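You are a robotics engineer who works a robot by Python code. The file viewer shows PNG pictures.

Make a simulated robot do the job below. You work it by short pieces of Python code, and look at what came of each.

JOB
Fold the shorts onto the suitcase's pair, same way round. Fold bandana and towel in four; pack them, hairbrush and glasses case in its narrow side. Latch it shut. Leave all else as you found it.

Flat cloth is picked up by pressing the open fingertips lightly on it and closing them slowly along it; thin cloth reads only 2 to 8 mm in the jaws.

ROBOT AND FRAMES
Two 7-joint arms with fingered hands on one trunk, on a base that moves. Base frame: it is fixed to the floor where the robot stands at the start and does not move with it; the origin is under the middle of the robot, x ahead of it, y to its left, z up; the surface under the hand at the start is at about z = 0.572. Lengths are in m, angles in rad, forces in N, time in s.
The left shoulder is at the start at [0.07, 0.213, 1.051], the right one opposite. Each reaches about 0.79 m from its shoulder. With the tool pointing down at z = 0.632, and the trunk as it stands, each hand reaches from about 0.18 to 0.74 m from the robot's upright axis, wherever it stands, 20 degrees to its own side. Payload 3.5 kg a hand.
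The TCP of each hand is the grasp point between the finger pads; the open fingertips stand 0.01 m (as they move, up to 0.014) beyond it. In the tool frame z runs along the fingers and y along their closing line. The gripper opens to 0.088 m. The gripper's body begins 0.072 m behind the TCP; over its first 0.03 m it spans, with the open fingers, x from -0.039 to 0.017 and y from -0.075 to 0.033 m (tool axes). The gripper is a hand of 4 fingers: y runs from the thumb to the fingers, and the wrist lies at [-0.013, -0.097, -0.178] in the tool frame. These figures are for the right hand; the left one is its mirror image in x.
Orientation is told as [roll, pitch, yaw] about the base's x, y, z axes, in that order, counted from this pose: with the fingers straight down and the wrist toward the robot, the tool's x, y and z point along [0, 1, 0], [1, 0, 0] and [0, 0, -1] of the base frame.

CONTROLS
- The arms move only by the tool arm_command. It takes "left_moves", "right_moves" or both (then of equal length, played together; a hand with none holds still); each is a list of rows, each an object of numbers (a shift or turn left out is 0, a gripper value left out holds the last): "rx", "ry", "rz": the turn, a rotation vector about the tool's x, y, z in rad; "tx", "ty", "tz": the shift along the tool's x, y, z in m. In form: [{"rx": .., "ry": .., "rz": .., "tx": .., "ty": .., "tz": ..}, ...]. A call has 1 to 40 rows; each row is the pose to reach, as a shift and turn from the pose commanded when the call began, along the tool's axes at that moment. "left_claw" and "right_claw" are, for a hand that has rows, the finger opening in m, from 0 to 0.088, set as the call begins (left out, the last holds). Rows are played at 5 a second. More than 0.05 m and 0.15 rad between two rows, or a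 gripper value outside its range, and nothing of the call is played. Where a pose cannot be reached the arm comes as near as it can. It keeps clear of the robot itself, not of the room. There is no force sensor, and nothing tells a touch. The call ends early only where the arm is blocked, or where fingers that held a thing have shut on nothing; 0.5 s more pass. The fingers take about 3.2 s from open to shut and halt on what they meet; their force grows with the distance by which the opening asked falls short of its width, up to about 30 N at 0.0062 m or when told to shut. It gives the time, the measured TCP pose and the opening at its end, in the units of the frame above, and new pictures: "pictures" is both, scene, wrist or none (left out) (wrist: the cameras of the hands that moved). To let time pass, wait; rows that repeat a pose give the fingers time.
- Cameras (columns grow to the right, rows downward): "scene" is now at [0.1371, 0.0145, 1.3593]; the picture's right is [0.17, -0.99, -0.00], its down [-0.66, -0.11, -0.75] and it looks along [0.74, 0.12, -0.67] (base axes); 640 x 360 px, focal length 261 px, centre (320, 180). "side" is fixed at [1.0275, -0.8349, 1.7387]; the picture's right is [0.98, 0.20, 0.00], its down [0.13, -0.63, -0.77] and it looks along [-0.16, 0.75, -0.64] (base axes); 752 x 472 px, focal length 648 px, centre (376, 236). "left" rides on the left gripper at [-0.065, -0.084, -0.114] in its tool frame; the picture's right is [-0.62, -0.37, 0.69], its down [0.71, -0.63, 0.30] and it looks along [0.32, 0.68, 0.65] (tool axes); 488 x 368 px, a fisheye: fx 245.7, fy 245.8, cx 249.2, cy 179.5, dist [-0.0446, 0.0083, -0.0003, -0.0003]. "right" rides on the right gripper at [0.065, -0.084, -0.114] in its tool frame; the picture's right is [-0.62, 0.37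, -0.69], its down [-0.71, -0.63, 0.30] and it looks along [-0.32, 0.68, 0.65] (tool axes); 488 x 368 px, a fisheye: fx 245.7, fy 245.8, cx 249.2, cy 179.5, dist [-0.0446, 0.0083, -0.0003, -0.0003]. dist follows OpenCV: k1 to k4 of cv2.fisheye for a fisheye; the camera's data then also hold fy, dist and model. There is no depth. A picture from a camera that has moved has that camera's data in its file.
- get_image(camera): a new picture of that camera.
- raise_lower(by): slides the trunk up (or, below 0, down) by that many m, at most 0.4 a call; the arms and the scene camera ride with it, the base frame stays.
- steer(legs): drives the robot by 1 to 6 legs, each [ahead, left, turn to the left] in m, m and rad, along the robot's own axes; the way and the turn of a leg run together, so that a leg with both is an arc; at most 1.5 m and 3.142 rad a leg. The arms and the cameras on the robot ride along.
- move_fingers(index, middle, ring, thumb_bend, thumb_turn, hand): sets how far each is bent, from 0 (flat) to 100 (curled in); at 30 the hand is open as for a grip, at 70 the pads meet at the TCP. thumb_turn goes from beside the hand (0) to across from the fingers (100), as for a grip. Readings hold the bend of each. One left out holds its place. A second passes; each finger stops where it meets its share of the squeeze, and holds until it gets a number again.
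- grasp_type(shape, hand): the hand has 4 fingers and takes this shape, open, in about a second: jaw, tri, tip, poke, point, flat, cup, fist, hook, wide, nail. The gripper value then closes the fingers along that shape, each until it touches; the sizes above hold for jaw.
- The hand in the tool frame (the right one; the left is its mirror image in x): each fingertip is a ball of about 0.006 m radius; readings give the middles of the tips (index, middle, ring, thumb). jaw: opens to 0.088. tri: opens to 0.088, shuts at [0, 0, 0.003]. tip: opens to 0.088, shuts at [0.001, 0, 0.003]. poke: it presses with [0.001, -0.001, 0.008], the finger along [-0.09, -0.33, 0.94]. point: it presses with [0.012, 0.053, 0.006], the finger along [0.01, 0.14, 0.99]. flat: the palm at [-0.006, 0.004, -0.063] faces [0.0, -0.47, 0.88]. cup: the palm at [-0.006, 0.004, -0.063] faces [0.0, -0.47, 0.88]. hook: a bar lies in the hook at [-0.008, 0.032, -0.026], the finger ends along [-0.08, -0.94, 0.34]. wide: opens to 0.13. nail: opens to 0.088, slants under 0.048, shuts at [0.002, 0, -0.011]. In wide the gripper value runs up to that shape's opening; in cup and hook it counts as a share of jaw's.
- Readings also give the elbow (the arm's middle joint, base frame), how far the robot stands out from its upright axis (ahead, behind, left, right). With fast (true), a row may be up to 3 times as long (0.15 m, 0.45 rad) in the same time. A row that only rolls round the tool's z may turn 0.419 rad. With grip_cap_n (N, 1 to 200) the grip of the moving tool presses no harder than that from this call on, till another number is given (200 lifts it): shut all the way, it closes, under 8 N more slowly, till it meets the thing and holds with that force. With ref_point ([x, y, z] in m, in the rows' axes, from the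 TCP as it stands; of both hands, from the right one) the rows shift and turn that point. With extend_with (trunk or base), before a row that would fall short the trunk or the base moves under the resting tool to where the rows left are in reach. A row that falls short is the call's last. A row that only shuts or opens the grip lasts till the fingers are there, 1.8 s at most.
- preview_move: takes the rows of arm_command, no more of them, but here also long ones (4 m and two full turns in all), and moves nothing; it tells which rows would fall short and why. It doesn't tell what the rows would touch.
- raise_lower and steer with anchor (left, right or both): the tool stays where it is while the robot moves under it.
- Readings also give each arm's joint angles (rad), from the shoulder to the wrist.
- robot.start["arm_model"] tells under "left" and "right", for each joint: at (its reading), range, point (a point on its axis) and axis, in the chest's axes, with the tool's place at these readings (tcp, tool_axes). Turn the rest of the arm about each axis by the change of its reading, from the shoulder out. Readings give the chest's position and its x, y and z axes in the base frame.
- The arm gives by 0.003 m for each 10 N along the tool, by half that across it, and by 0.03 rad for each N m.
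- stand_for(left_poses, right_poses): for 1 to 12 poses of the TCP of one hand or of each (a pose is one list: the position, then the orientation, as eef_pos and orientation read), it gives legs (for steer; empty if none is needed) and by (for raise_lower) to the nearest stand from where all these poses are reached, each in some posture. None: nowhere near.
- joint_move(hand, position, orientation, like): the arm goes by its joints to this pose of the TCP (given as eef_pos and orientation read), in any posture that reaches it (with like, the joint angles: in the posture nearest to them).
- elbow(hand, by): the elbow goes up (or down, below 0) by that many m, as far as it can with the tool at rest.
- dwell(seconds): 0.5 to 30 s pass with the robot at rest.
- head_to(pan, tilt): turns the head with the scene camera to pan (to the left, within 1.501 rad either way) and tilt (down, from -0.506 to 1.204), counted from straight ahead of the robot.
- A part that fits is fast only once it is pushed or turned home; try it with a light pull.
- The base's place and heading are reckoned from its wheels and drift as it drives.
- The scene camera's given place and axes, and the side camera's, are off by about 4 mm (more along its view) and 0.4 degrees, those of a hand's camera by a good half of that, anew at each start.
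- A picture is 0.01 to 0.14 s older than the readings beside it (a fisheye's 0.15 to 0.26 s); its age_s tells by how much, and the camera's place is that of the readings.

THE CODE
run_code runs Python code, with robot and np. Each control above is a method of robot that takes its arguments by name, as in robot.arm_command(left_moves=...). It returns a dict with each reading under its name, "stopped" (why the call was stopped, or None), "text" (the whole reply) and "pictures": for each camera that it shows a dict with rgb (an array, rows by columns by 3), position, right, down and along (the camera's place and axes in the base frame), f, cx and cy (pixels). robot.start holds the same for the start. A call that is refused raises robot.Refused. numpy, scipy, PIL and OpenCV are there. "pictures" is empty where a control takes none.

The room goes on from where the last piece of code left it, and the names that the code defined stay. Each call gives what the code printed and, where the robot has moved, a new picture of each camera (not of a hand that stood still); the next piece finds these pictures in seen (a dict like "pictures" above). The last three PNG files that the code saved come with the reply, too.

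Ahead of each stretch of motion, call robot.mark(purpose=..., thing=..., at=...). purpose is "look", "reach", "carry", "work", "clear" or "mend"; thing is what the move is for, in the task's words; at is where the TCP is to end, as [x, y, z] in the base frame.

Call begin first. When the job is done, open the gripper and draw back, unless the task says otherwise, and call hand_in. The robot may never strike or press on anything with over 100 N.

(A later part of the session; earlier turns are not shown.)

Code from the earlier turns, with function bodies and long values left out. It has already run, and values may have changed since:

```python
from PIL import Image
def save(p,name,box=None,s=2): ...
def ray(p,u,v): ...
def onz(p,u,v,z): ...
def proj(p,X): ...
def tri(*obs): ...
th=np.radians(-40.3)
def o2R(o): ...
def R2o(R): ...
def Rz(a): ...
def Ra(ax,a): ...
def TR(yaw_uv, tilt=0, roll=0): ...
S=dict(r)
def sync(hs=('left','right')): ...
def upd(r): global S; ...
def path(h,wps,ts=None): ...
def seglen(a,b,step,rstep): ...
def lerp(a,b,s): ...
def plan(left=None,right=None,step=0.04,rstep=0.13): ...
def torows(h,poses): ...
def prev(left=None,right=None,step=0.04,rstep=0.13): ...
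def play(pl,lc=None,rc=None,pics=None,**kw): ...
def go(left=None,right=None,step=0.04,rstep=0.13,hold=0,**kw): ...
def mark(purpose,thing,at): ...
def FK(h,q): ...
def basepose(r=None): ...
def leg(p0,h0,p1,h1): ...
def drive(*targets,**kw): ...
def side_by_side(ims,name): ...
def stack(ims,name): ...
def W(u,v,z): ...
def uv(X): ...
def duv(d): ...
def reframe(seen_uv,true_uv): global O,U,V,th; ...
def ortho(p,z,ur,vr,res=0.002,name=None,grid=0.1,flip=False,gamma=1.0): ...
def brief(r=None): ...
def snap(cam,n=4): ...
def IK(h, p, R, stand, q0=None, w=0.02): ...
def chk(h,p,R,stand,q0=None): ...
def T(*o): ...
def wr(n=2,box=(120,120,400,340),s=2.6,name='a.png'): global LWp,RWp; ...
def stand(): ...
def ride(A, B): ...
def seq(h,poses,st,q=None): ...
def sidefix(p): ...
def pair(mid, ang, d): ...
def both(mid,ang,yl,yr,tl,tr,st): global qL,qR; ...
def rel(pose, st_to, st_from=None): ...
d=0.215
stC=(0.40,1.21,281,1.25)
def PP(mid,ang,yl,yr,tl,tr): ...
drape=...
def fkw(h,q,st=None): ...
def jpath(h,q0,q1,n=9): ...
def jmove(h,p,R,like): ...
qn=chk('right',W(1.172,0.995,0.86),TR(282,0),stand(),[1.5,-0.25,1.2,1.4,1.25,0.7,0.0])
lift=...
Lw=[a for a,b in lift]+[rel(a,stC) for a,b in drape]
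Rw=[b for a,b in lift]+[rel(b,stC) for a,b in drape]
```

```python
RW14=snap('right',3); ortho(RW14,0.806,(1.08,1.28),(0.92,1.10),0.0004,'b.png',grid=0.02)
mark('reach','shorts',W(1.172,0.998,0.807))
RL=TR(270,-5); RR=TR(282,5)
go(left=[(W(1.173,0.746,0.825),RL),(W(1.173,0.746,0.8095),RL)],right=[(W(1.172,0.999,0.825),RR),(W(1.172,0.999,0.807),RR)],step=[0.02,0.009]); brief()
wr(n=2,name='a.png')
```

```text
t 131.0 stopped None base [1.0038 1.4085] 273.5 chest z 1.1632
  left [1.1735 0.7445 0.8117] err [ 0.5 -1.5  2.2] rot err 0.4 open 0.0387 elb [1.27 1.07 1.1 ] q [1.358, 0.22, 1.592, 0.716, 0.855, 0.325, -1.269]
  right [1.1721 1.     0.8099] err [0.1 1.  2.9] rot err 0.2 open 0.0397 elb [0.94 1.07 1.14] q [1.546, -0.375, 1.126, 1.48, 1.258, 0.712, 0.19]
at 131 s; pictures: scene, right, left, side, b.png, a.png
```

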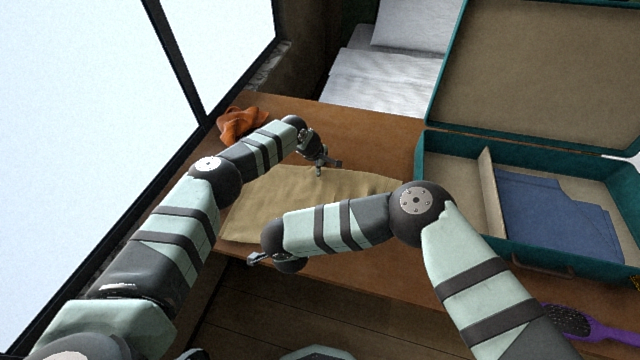

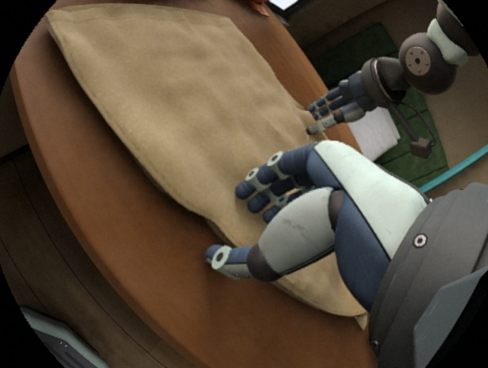

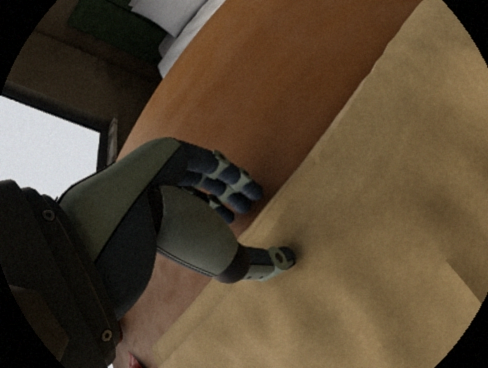

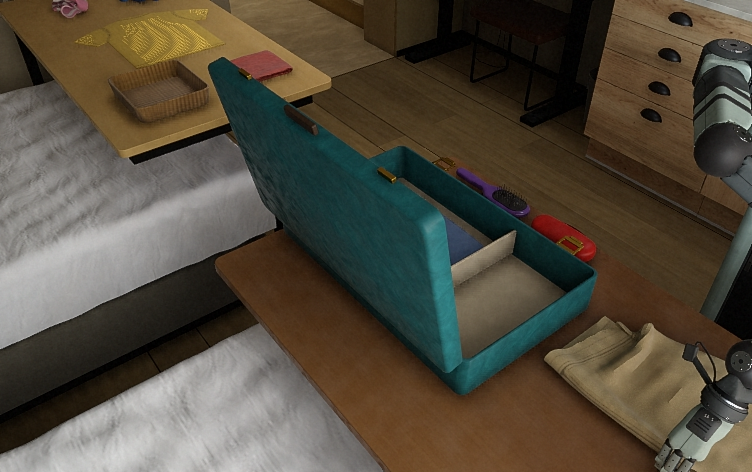

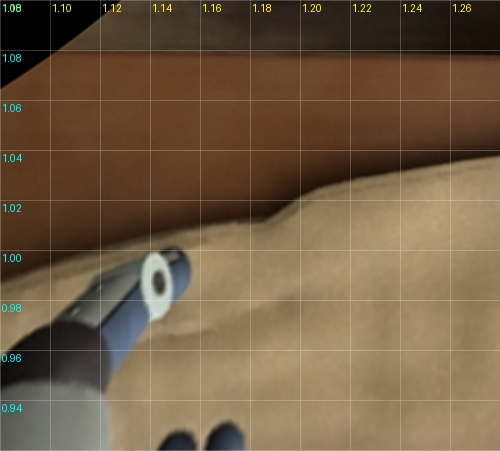

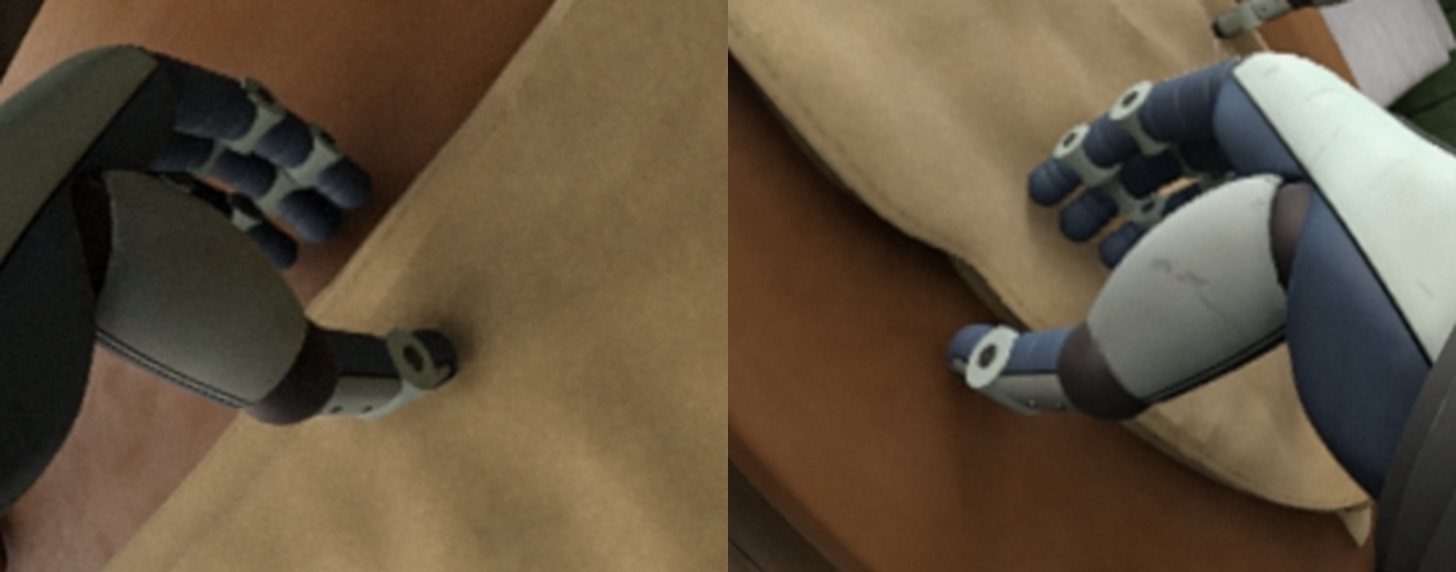

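```python
mark('work','shorts',W(1.175,0.984,0.806))
go(left=[(W(1.173,0.758,0.8085),RL)],right=[(W(1.175,0.984,0.8055),RR)],step=0.002,lc=0.0,rc=0.0,hold=3); brief()
print(S['left_fingertips'],S['right_fingertips'])
wr(n=1,name='a.png')
go(left=[(W(1.173,0.760,0.86),TR(270,0))],right=[(W(1.175,0.983,0.86),TR(283,0))],step=0.013); brief()
print(S['left_fingertips'],S['right_fingertips'])
wr(n=2,name='b.png',box=(0,0,488,368),s=1.6)
```

```text
t 133.7 stopped None base [1.0038 1.4085] 273.5 chest z 1.1633
  left [1.1735 0.7573 0.811 ] err [ 0.5 -0.7  2.5] rot err 0.2 open 0.0 elb [1.29 1.07 1.1 ] q [1.351, 0.278, 1.595, 0.84, 0.874, 0.37, -1.218]
  right [1.1751 0.985  0.8099] err [0.1 1.  4.4] rot err 0.6 open 0.0 elb [0.94 1.07 1.15] q [1.552, -0.374, 1.11, 1.428, 1.204, 0.695, 0.122]
[[-0.0055, -0.0001, 0.0032], [0.0094, -0.0006, 0.0032], [0.0224, -0.0018, 0.0], [-0.0002, -0.0125, 0.0015]] [[0.0051, 0.0024, 0.0026], [-0.0115, 0.001, 0.0021], [-0.0233, -0.0017, 0.0011], [0.0017, -0.0091, 0.0018]]
t 136.1 stopped None base [1.0038 1.4085] 273.5 chest z 1.1616
  left [1.1735 0.7595 0.8591] err [ 0.5 -0.5 -0.9] rot err 0.3 open 0.0 elb [1.33 1.08 1.12] q [1.4, 0.407, 1.649, 1.121, 0.923, 0.494, -1.124]
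  right [1.1747 0.9836 0.8604] err [-0.3  0.6  0.4] rot err 0.3 open 0.0 elb [0.93 1.06 1.18] q [1.679, -0.319, 1.25, 1.489, 1.283, 0.52, 0.087]
[[-0.0056, 0.0, 0.0032], [0.0094, -0.0006, 0.0032], [0.0229, -0.0008, -0.0001], [-0.0006, -0.0127, 0.0016]] [[0.0051, 0.0037, 0.004], [-0.0096, 0.0006, 0.0024], [-0.0233, -0.0017, 0.0011], [0.0013, -0.0081, 0.0021]]
at 137 s; pictures: scene, right, left, side, a.png, b.png
```

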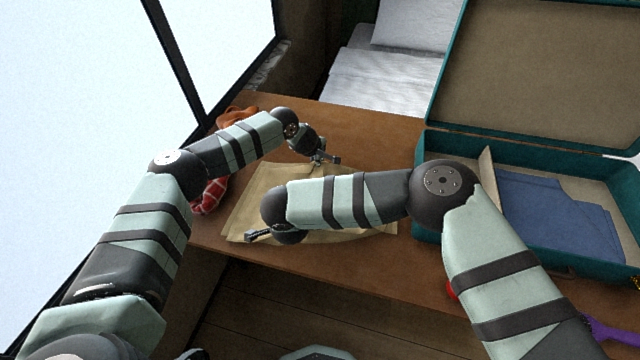

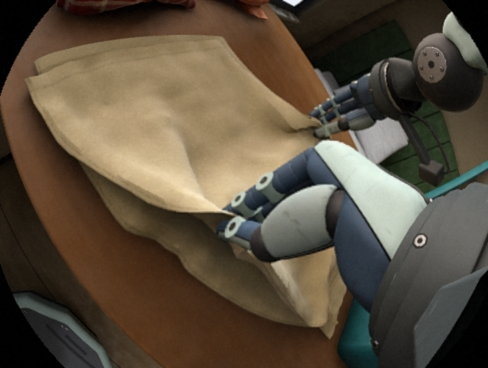

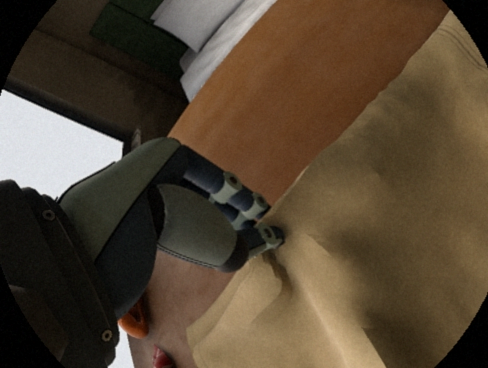

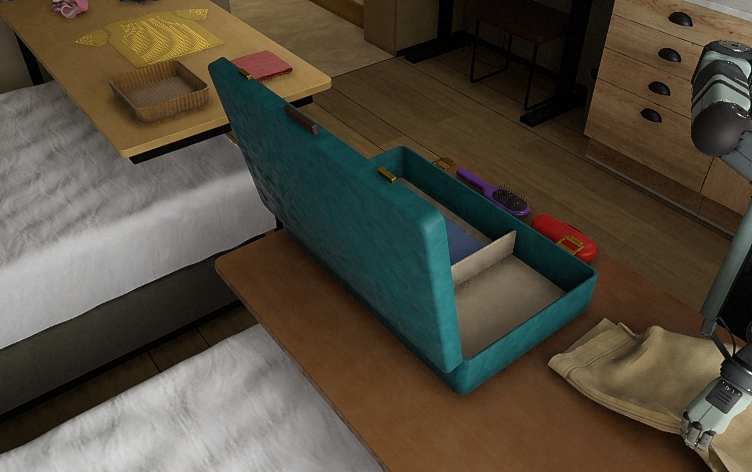

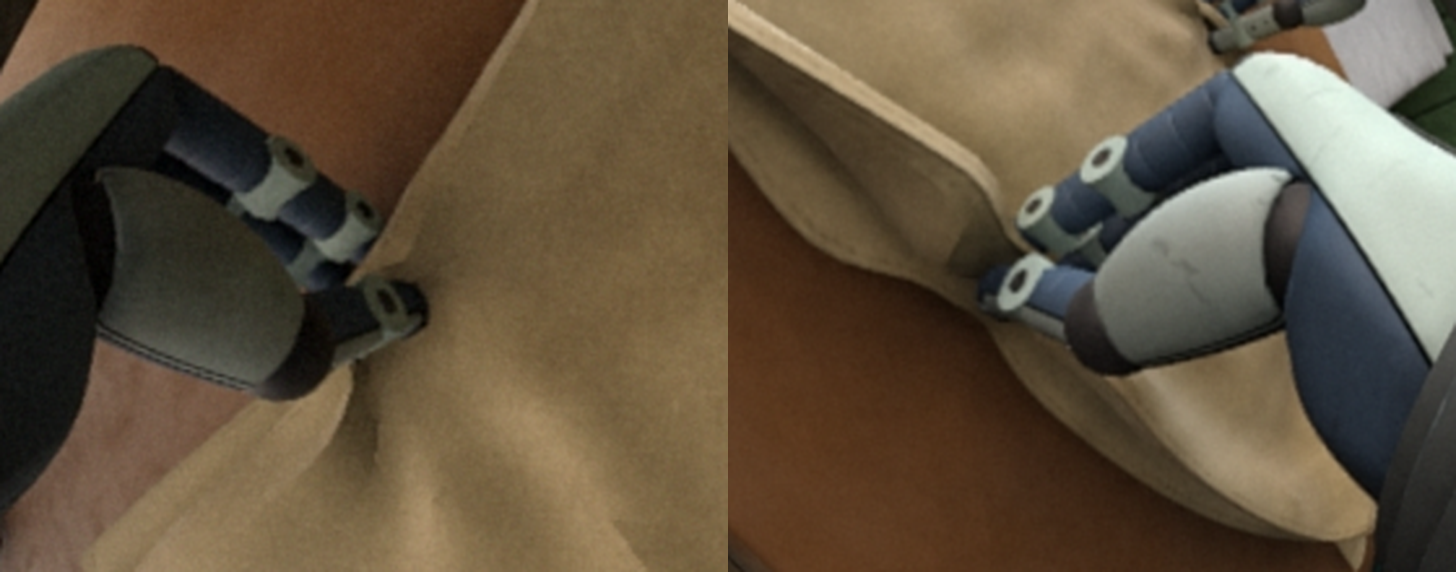

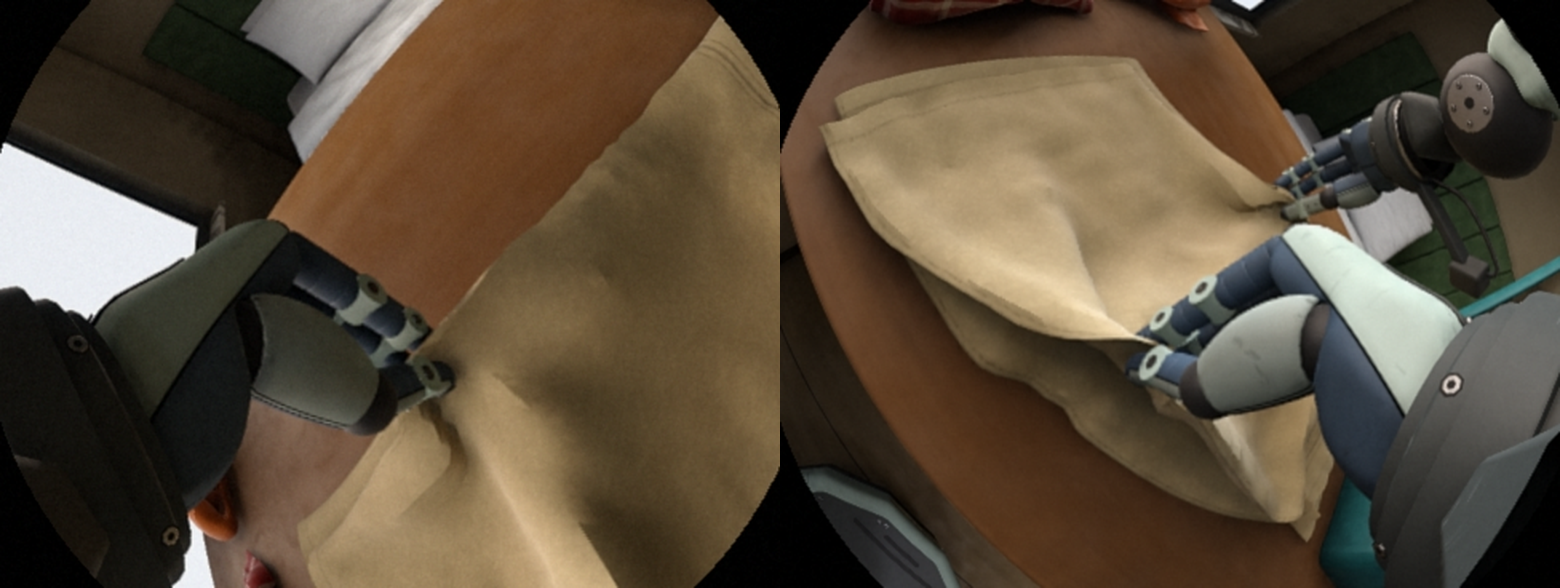

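```python
RW15=snap('right',3); H22=snap('scene',3)
side_by_side([ortho(RW15,0.803,(1.05,1.33),(0.90,1.10),0.0004,grid=0.02),ortho(H22,0.803,(1.05,1.33),(0.90,1.10),0.0004,grid=0.02)],'b.png')
```

```text
at 137 s; pictures: b.png
```

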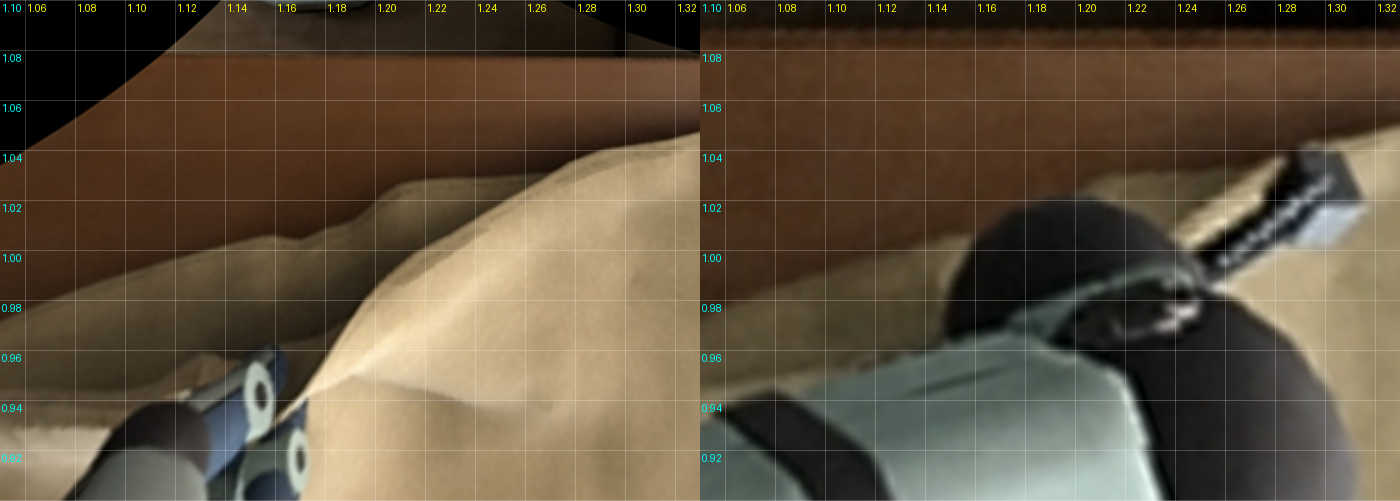

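```python
mark('mend','shorts',W(1.174,0.973,0.807))
RR=TR(282,4)
go(left=[(W(1.173,0.757,0.825),TR(270,0))],right=[(W(1.176,0.963,0.822),RR)],step=0.015)
go(right=[(W(1.174,0.973,0.822),RR)],step=0.002,rc=0.034,hold=2); brief()
wr(n=1,name='a.png')
```

```text
t 139.9 stopped None base [1.0038 1.4085] 273.5 chest z 1.1611
  left [1.1737 0.7562 0.8242] err [ 0.7 -0.8 -0.8] rot err 0.3 open 0.0 elb [1.32 1.08 1.1 ] q [1.349, 0.377, 1.602, 1.049, 0.82, 0.475, -1.171]
  right [1.1735 0.9728 0.8224] err [-0.5 -0.2  0.4] rot err 0.3 open 0.0338 elb [0.93 1.07 1.15] q [1.587, -0.337, 1.155, 1.435, 1.206, 0.649, 0.073]
at 140 s; pictures: scene, right, left, side, a.png
```

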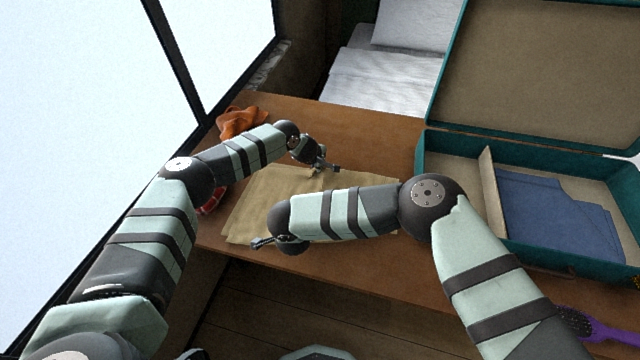

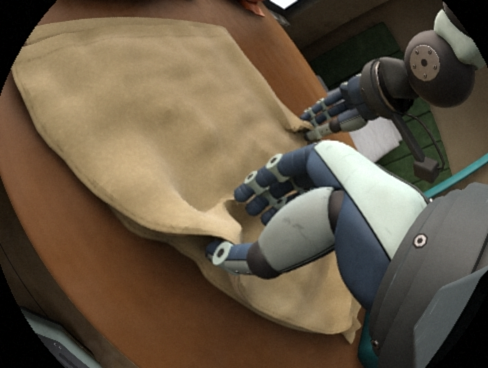

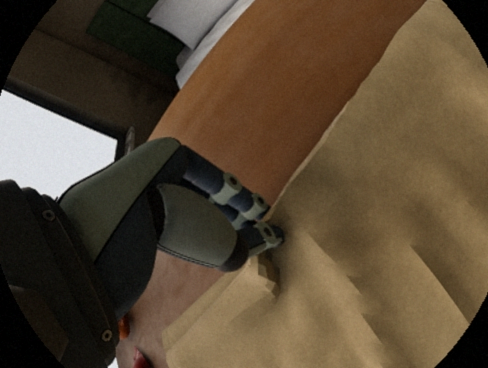

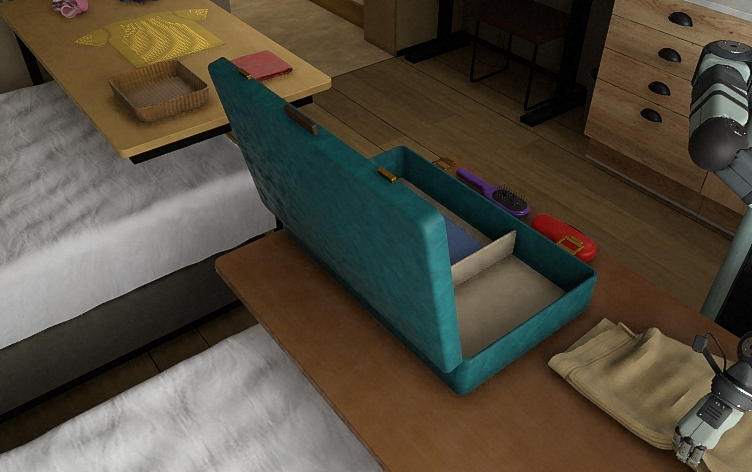

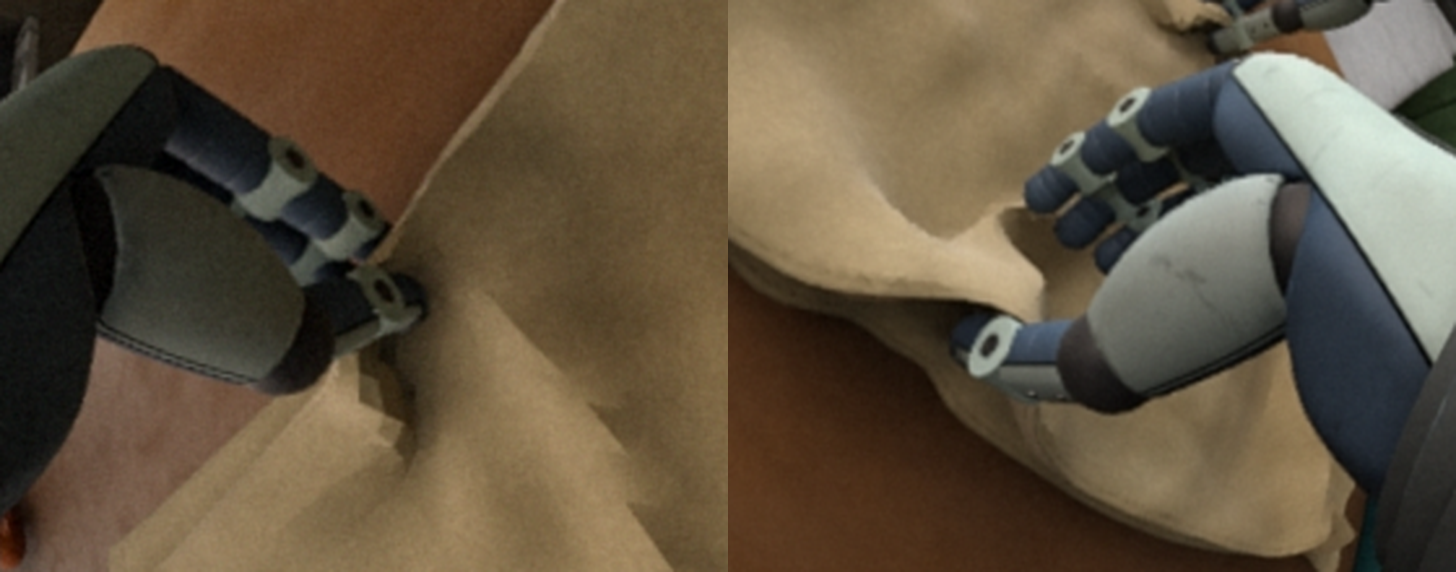

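```python
go(right=[(W(1.174,0.974,0.805),RR)],step=0.009); brief()
RWa=snap('right',1)
go(right=[(W(1.176,0.963,0.8055),RR)],step=0.0016,rc=0.0,hold=3); brief(); print(S['right_fingertips'])
RWb=snap('right',1)
go(left=[(W(1.173,0.755,0.865),TR(270,0))],right=[(W(1.176,0.963,0.865),TR(283,0))],step=0.013); brief(); print(S['right_fingertips'])
RWc=snap('right',2)
side_by_side([Image.fromarray(p['rgb']).crop((100,120,340,340)).resize((720,660),Image.LANCZOS) for p in (RWa,RWb)],'a.png'); save(RWc,'b.png',s=2.5)
```

```text
t 140.7 stopped None base [1.0038 1.4085] 273.5 chest z 1.1613
  left [1.173  0.7568 0.8251] err [ 0.  -0.2  0.1] rot err 0.3 open 0.0 elb [1.32 1.08 1.1 ] q [1.349, 0.377, 1.6, 1.047, 0.819, 0.473, -1.173]
  right [1.1743 0.9745 0.8101] err [0.3 0.5 5.1] rot err 0.4 open 0.0344 elb [0.93 1.07 1.14] q [1.538, -0.337, 1.148, 1.405, 1.187, 0.686, 0.04]
t 143.1 stopped None base [1.0038 1.4085] 273.5 chest z 1.1611
  left [1.1732 0.7566 0.8246] err [ 0.2 -0.4 -0.4] rot err 0.3 open 0.0 elb [1.32 1.08 1.1 ] q [1.349, 0.377, 1.6, 1.047, 0.82, 0.473, -1.173]
  right [1.1768 0.9623 0.8103] err [ 0.8 -0.7  4.8] rot err 0.6 open 0.0 elb [0.93 1.07 1.14] q [1.543, -0.337, 1.14, 1.363, 1.147, 0.668, -0.009]
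[[0.005, 0.0012, 0.0028], [-0.0097, 0.0, 0.0016], [-0.024, 0.0001, 0.0014], [-0.0001, -0.0105, 0.002]]
t 144.5 stopped None base [1.0038 1.4085] 273.5 chest z 1.1625
  left [1.173  0.7552 0.8642] err [ 0.   0.2 -0.8] rot err 0.3 open 0.0 elb [1.32 1.08 1.12] q [1.398, 0.391, 1.676, 1.089, 0.934, 0.496, -1.15]
  right [1.1761 0.9636 0.866 ] err [0.1 0.6 1. ] rot err 0.5 open 0.0 elb [0.92 1.06 1.18] q [1.669, -0.293, 1.269, 1.428, 1.25, 0.517, -0.016]
[[0.0056, 0.0004, 0.003], [-0.01, 0.0013, 0.004], [-0.0235, -0.0017, 0.0005], [0.0003, -0.0098, 0.0024]]
at 145 s; pictures: scene, right, left, side, a.png, b.png
```

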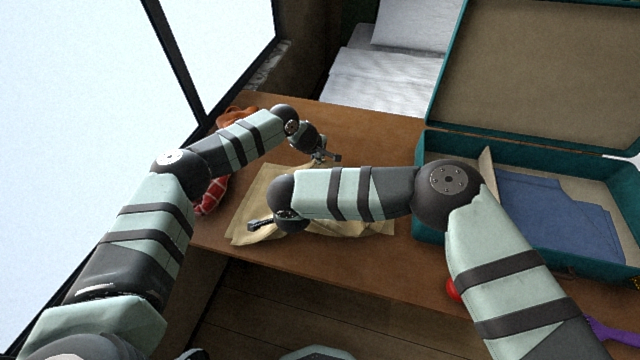

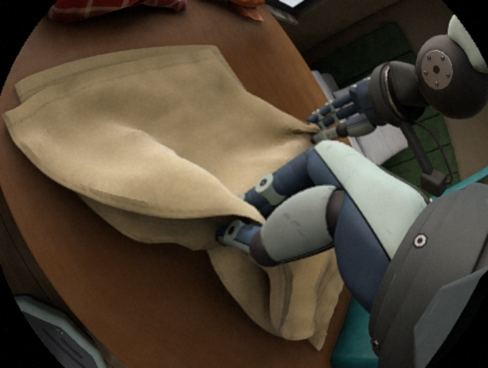

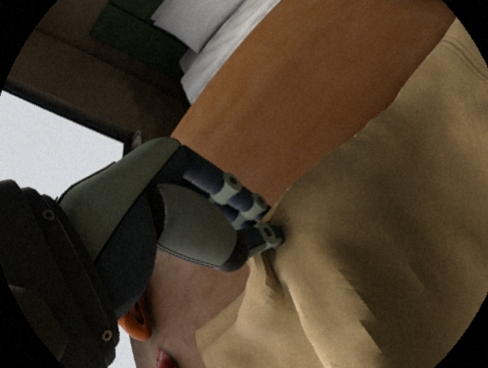

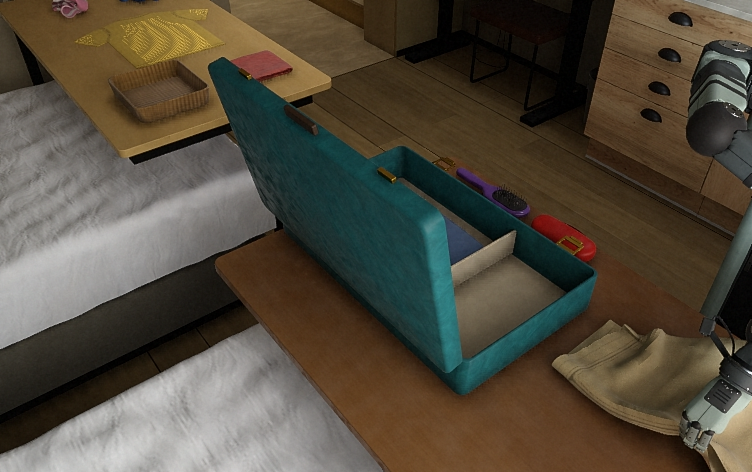

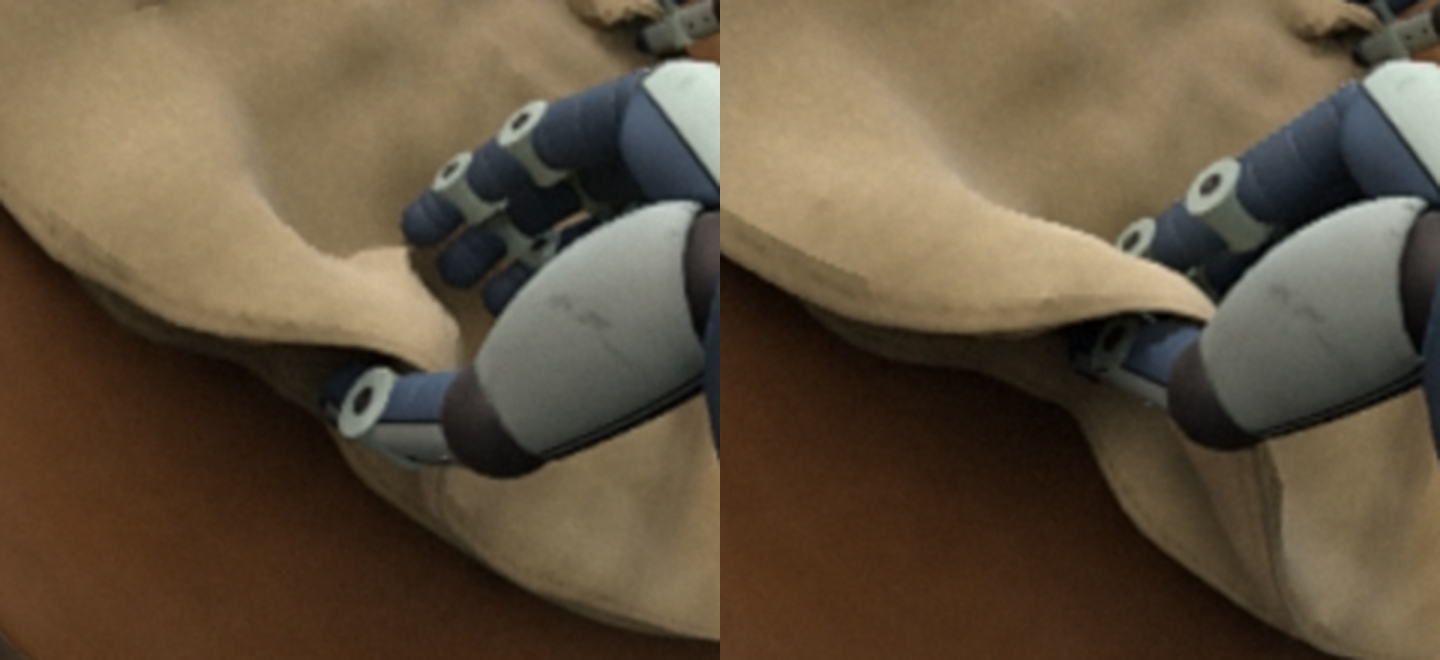

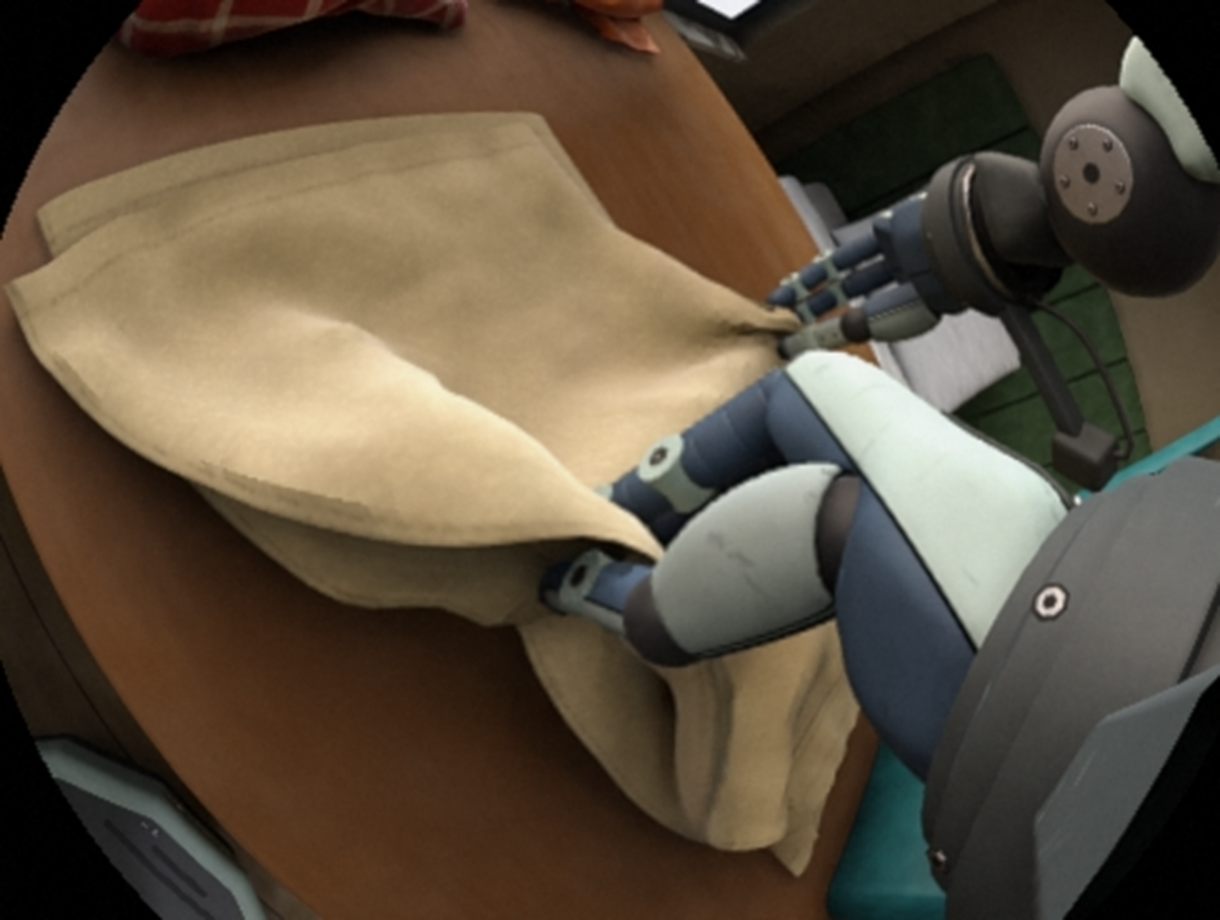

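```python
d=0.21
mark('carry','shorts',W(1.03,0.91,1.12))
lift=[PP((1.16,0.86,0.98),275,272,286,0,0),PP((1.14,0.845,1.06),285,278,292,2,2),PP((1.12,0.835,1.125),305,290,305,5,5)]
go(left=[a for a,b in lift],right=[b for a,b in lift],step=0.03); brief()
wr(n=1,name='a.png',box=(0,0,488,368),s=1.6)
```

```text
t 147.4 stopped None base [1.0038 1.4085] 273.5 chest z 1.1615
  left [1.1754 0.7498 1.1251] err [-4.8  0.8  0.1] rot err 0.2 open 0.0 elb [1.25 1.08 1.28] q [1.974, 0.155, 1.599, 0.796, 1.45, 0.353, -0.712]
  right [1.059  0.9222 1.1257] err [-0.7  1.2  0.7] rot err 0.5 open 0.0 elb [0.74 1.1  1.35] q [2.281, 0.335, 1.396, 1.813, 1.047, -0.044, -0.524]
at 148 s; pictures: scene, right, left, side, a.png
```

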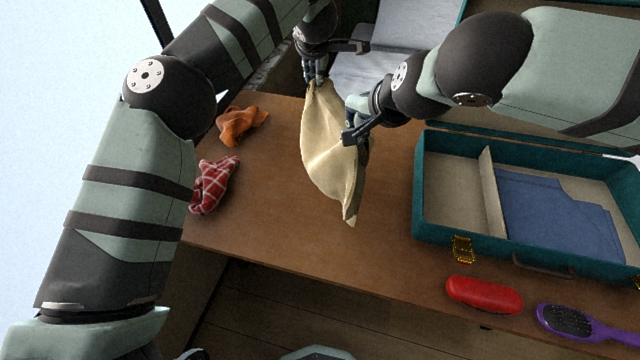

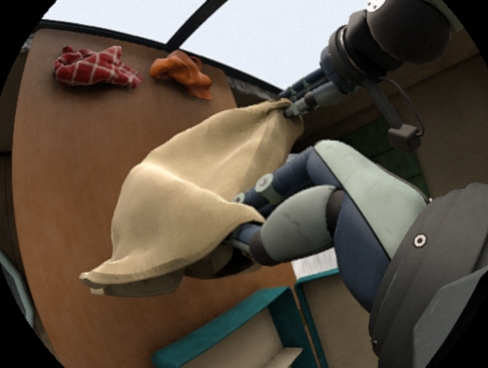

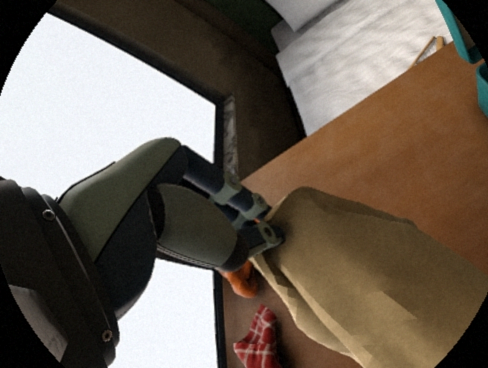

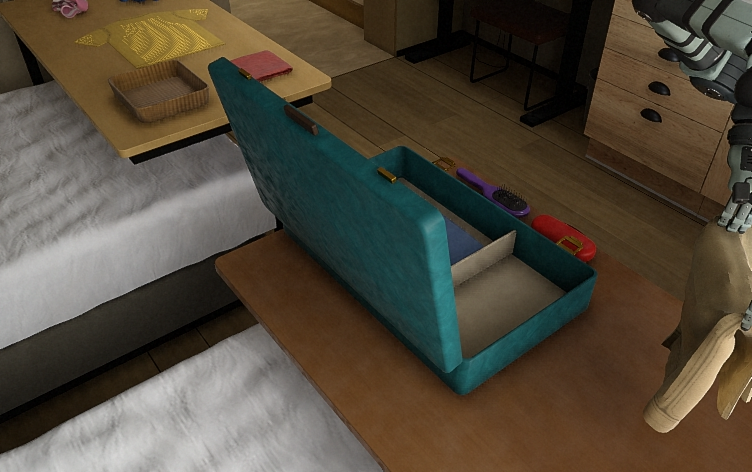

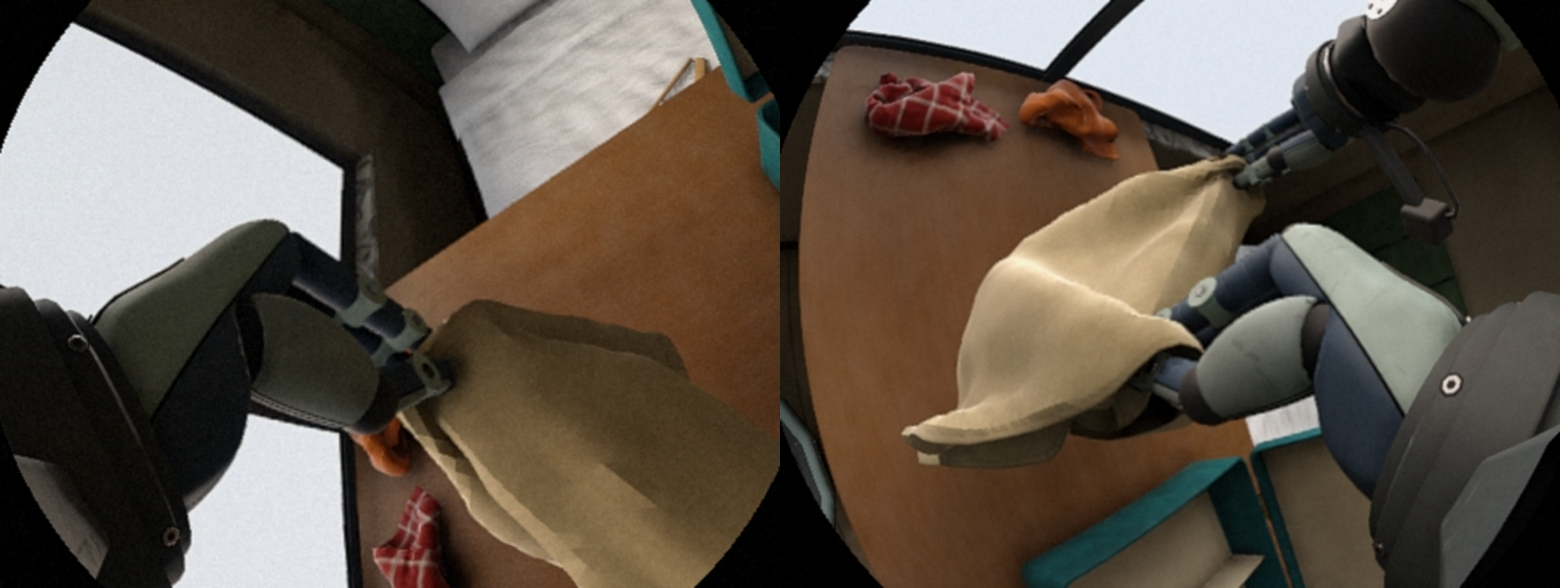

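```python
stC=(0.40,1.21,281,1.25)
a1,b1=PP((1.08,0.845,1.135),330,303,318,8,8)
a2,b2=PP((0.49,0.68,1.225),360,322,338,10,10)
Lw=[a1,rel(a2,stC)];Rw=[b1,rel(b2,stC)]
prev(left=Lw,right=Rw)
mark('carry','shorts',W(0.385,0.68,1.225))
go(left=Lw,right=Rw,step=0.03,rstep=0.1); brief()
r=upd(robot.raise_lower(by=0.09)); sync(); brief(); print(r['stands out'])
save(snap('side',1),'a.png',box=(500,100,752,472),s=3)
```

```text
every row is in reach
left fingertips at the last pose, as now bent (base frame): [[1.349, -0.125, 1.133], [1.363, -0.123, 1.132], [1.377, -0.121, 1.136], [1.352, -0.112, 1.132]]
right fingertips at the last pose, as now bent (base frame): [[1.23, 0.039, 1.135], [1.215, 0.034, 1.134], [1.201, 0.035, 1.137], [1.222, 0.049, 1.134]]
t 152.4 stopped None base [1.0038 1.4085] 273.5 chest z 1.1612
  left [1.1247 0.8574 1.1353] err [-3.5 -0.2 -1.2] rot err 0.3 open 0.0 elb [1.18 1.15 1.37] q [2.443, -0.112, 0.932, 1.379, 1.461, -0.243, 0.351]
  right [0.9202 0.8859 1.1376] err [0.2 1.  1.1] rot err 0.6 open 0.0 elb [0.61 1.14 1.29] q [2.22, 0.834, 1.323, 1.759, 0.826, -0.421, -1.326]
t 154.1 stopped None base [1.0038 1.4085] 273.5 chest z 1.2519
  left [1.1242 0.8568 1.2245] err [0. 0. 0.] rot err 0.0 open 0.0 elb [1.18 1.15 1.46] q [2.443, -0.115, 0.929, 1.381, 1.459, -0.246, 0.354]
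  right [0.9189 0.8847 1.2263] err [0. 0. 0.] rot err 0.0 open 0.0 elb [0.61 1.14 1.38] q [2.203, 0.838, 1.346, 1.758, 0.843, -0.415, -1.337]
[0.59, 0.26, 0.27, 0.48]
at 154 s; pictures: scene, right, left, side, a.png
```

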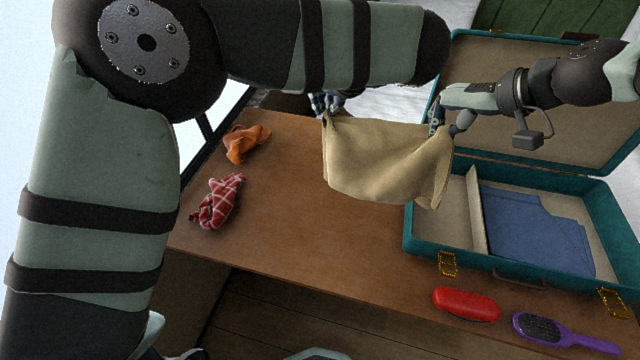

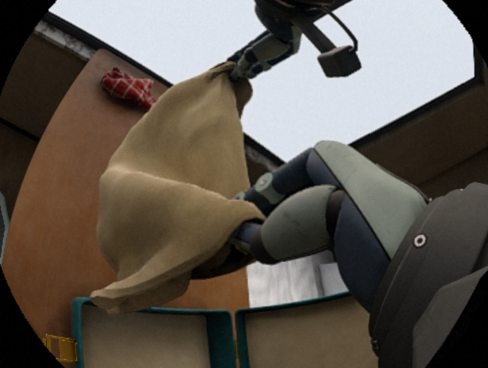

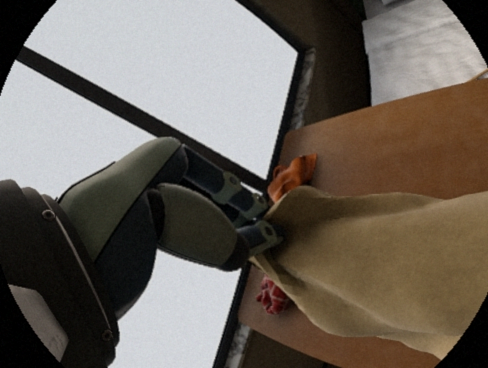

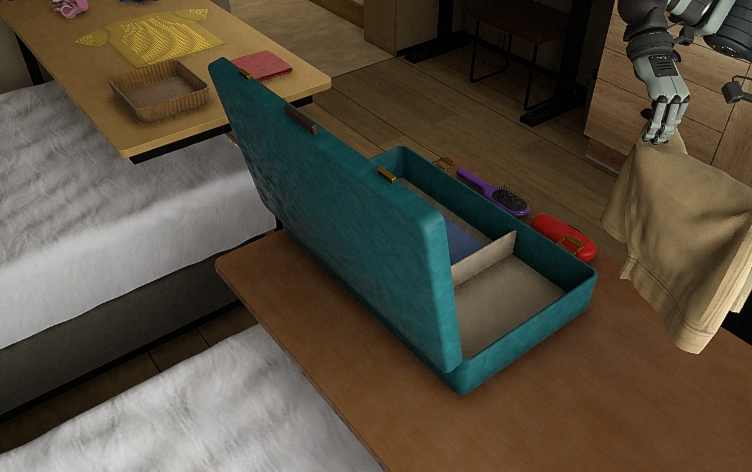

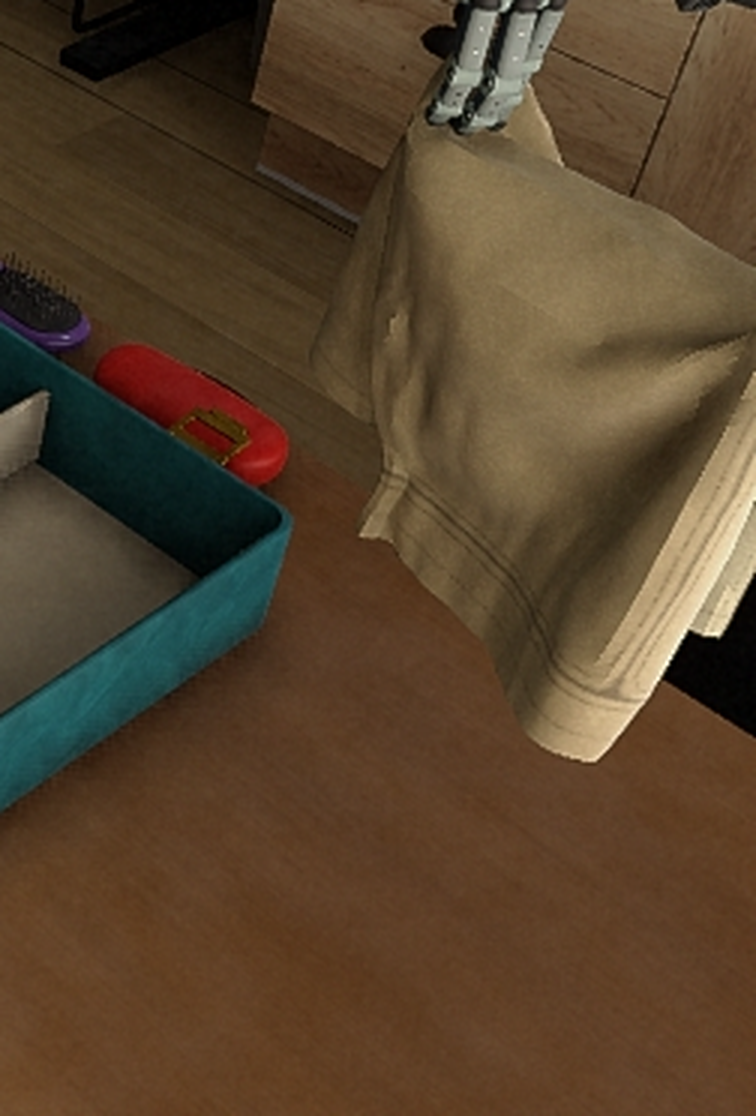

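```python
r=drive(stC[:3])
for i in range(2): snap('scene',2)
H23=snap('scene',3); SD2=snap('side',2); wr(n=1,name='c.png',box=(0,0,488,368),s=1.6)
save(H23,'a.png',s=2.4); ortho(H23,0.893,(0.1,1.1),(0.45,1.15),0.0008,'b.png',grid=0.05)
```

```text
[[ 0.121 -0.624  0.13 ]]
t 160.0 stopped None base [0.4223 1.2156] 281.3 chest z 1.252
  left [0.6196 0.6847 1.2256] err [0. 0. 0.] rot err 0.0 open 0.0 elb [0.63 0.98 1.46] q [2.445, -0.113, 0.93, 1.382, 1.459, -0.246, 0.354]
  right [0.4121 0.6831 1.2276] err [0. 0. 0.] rot err 0.0 open 0.0 elb [0.07 0.89 1.38] q [2.204, 0.838, 1.346, 1.759, 0.843, -0.415, -1.335]
at 162 s; pictures: scene, right, left, side, c.png, a.png, b.png
```

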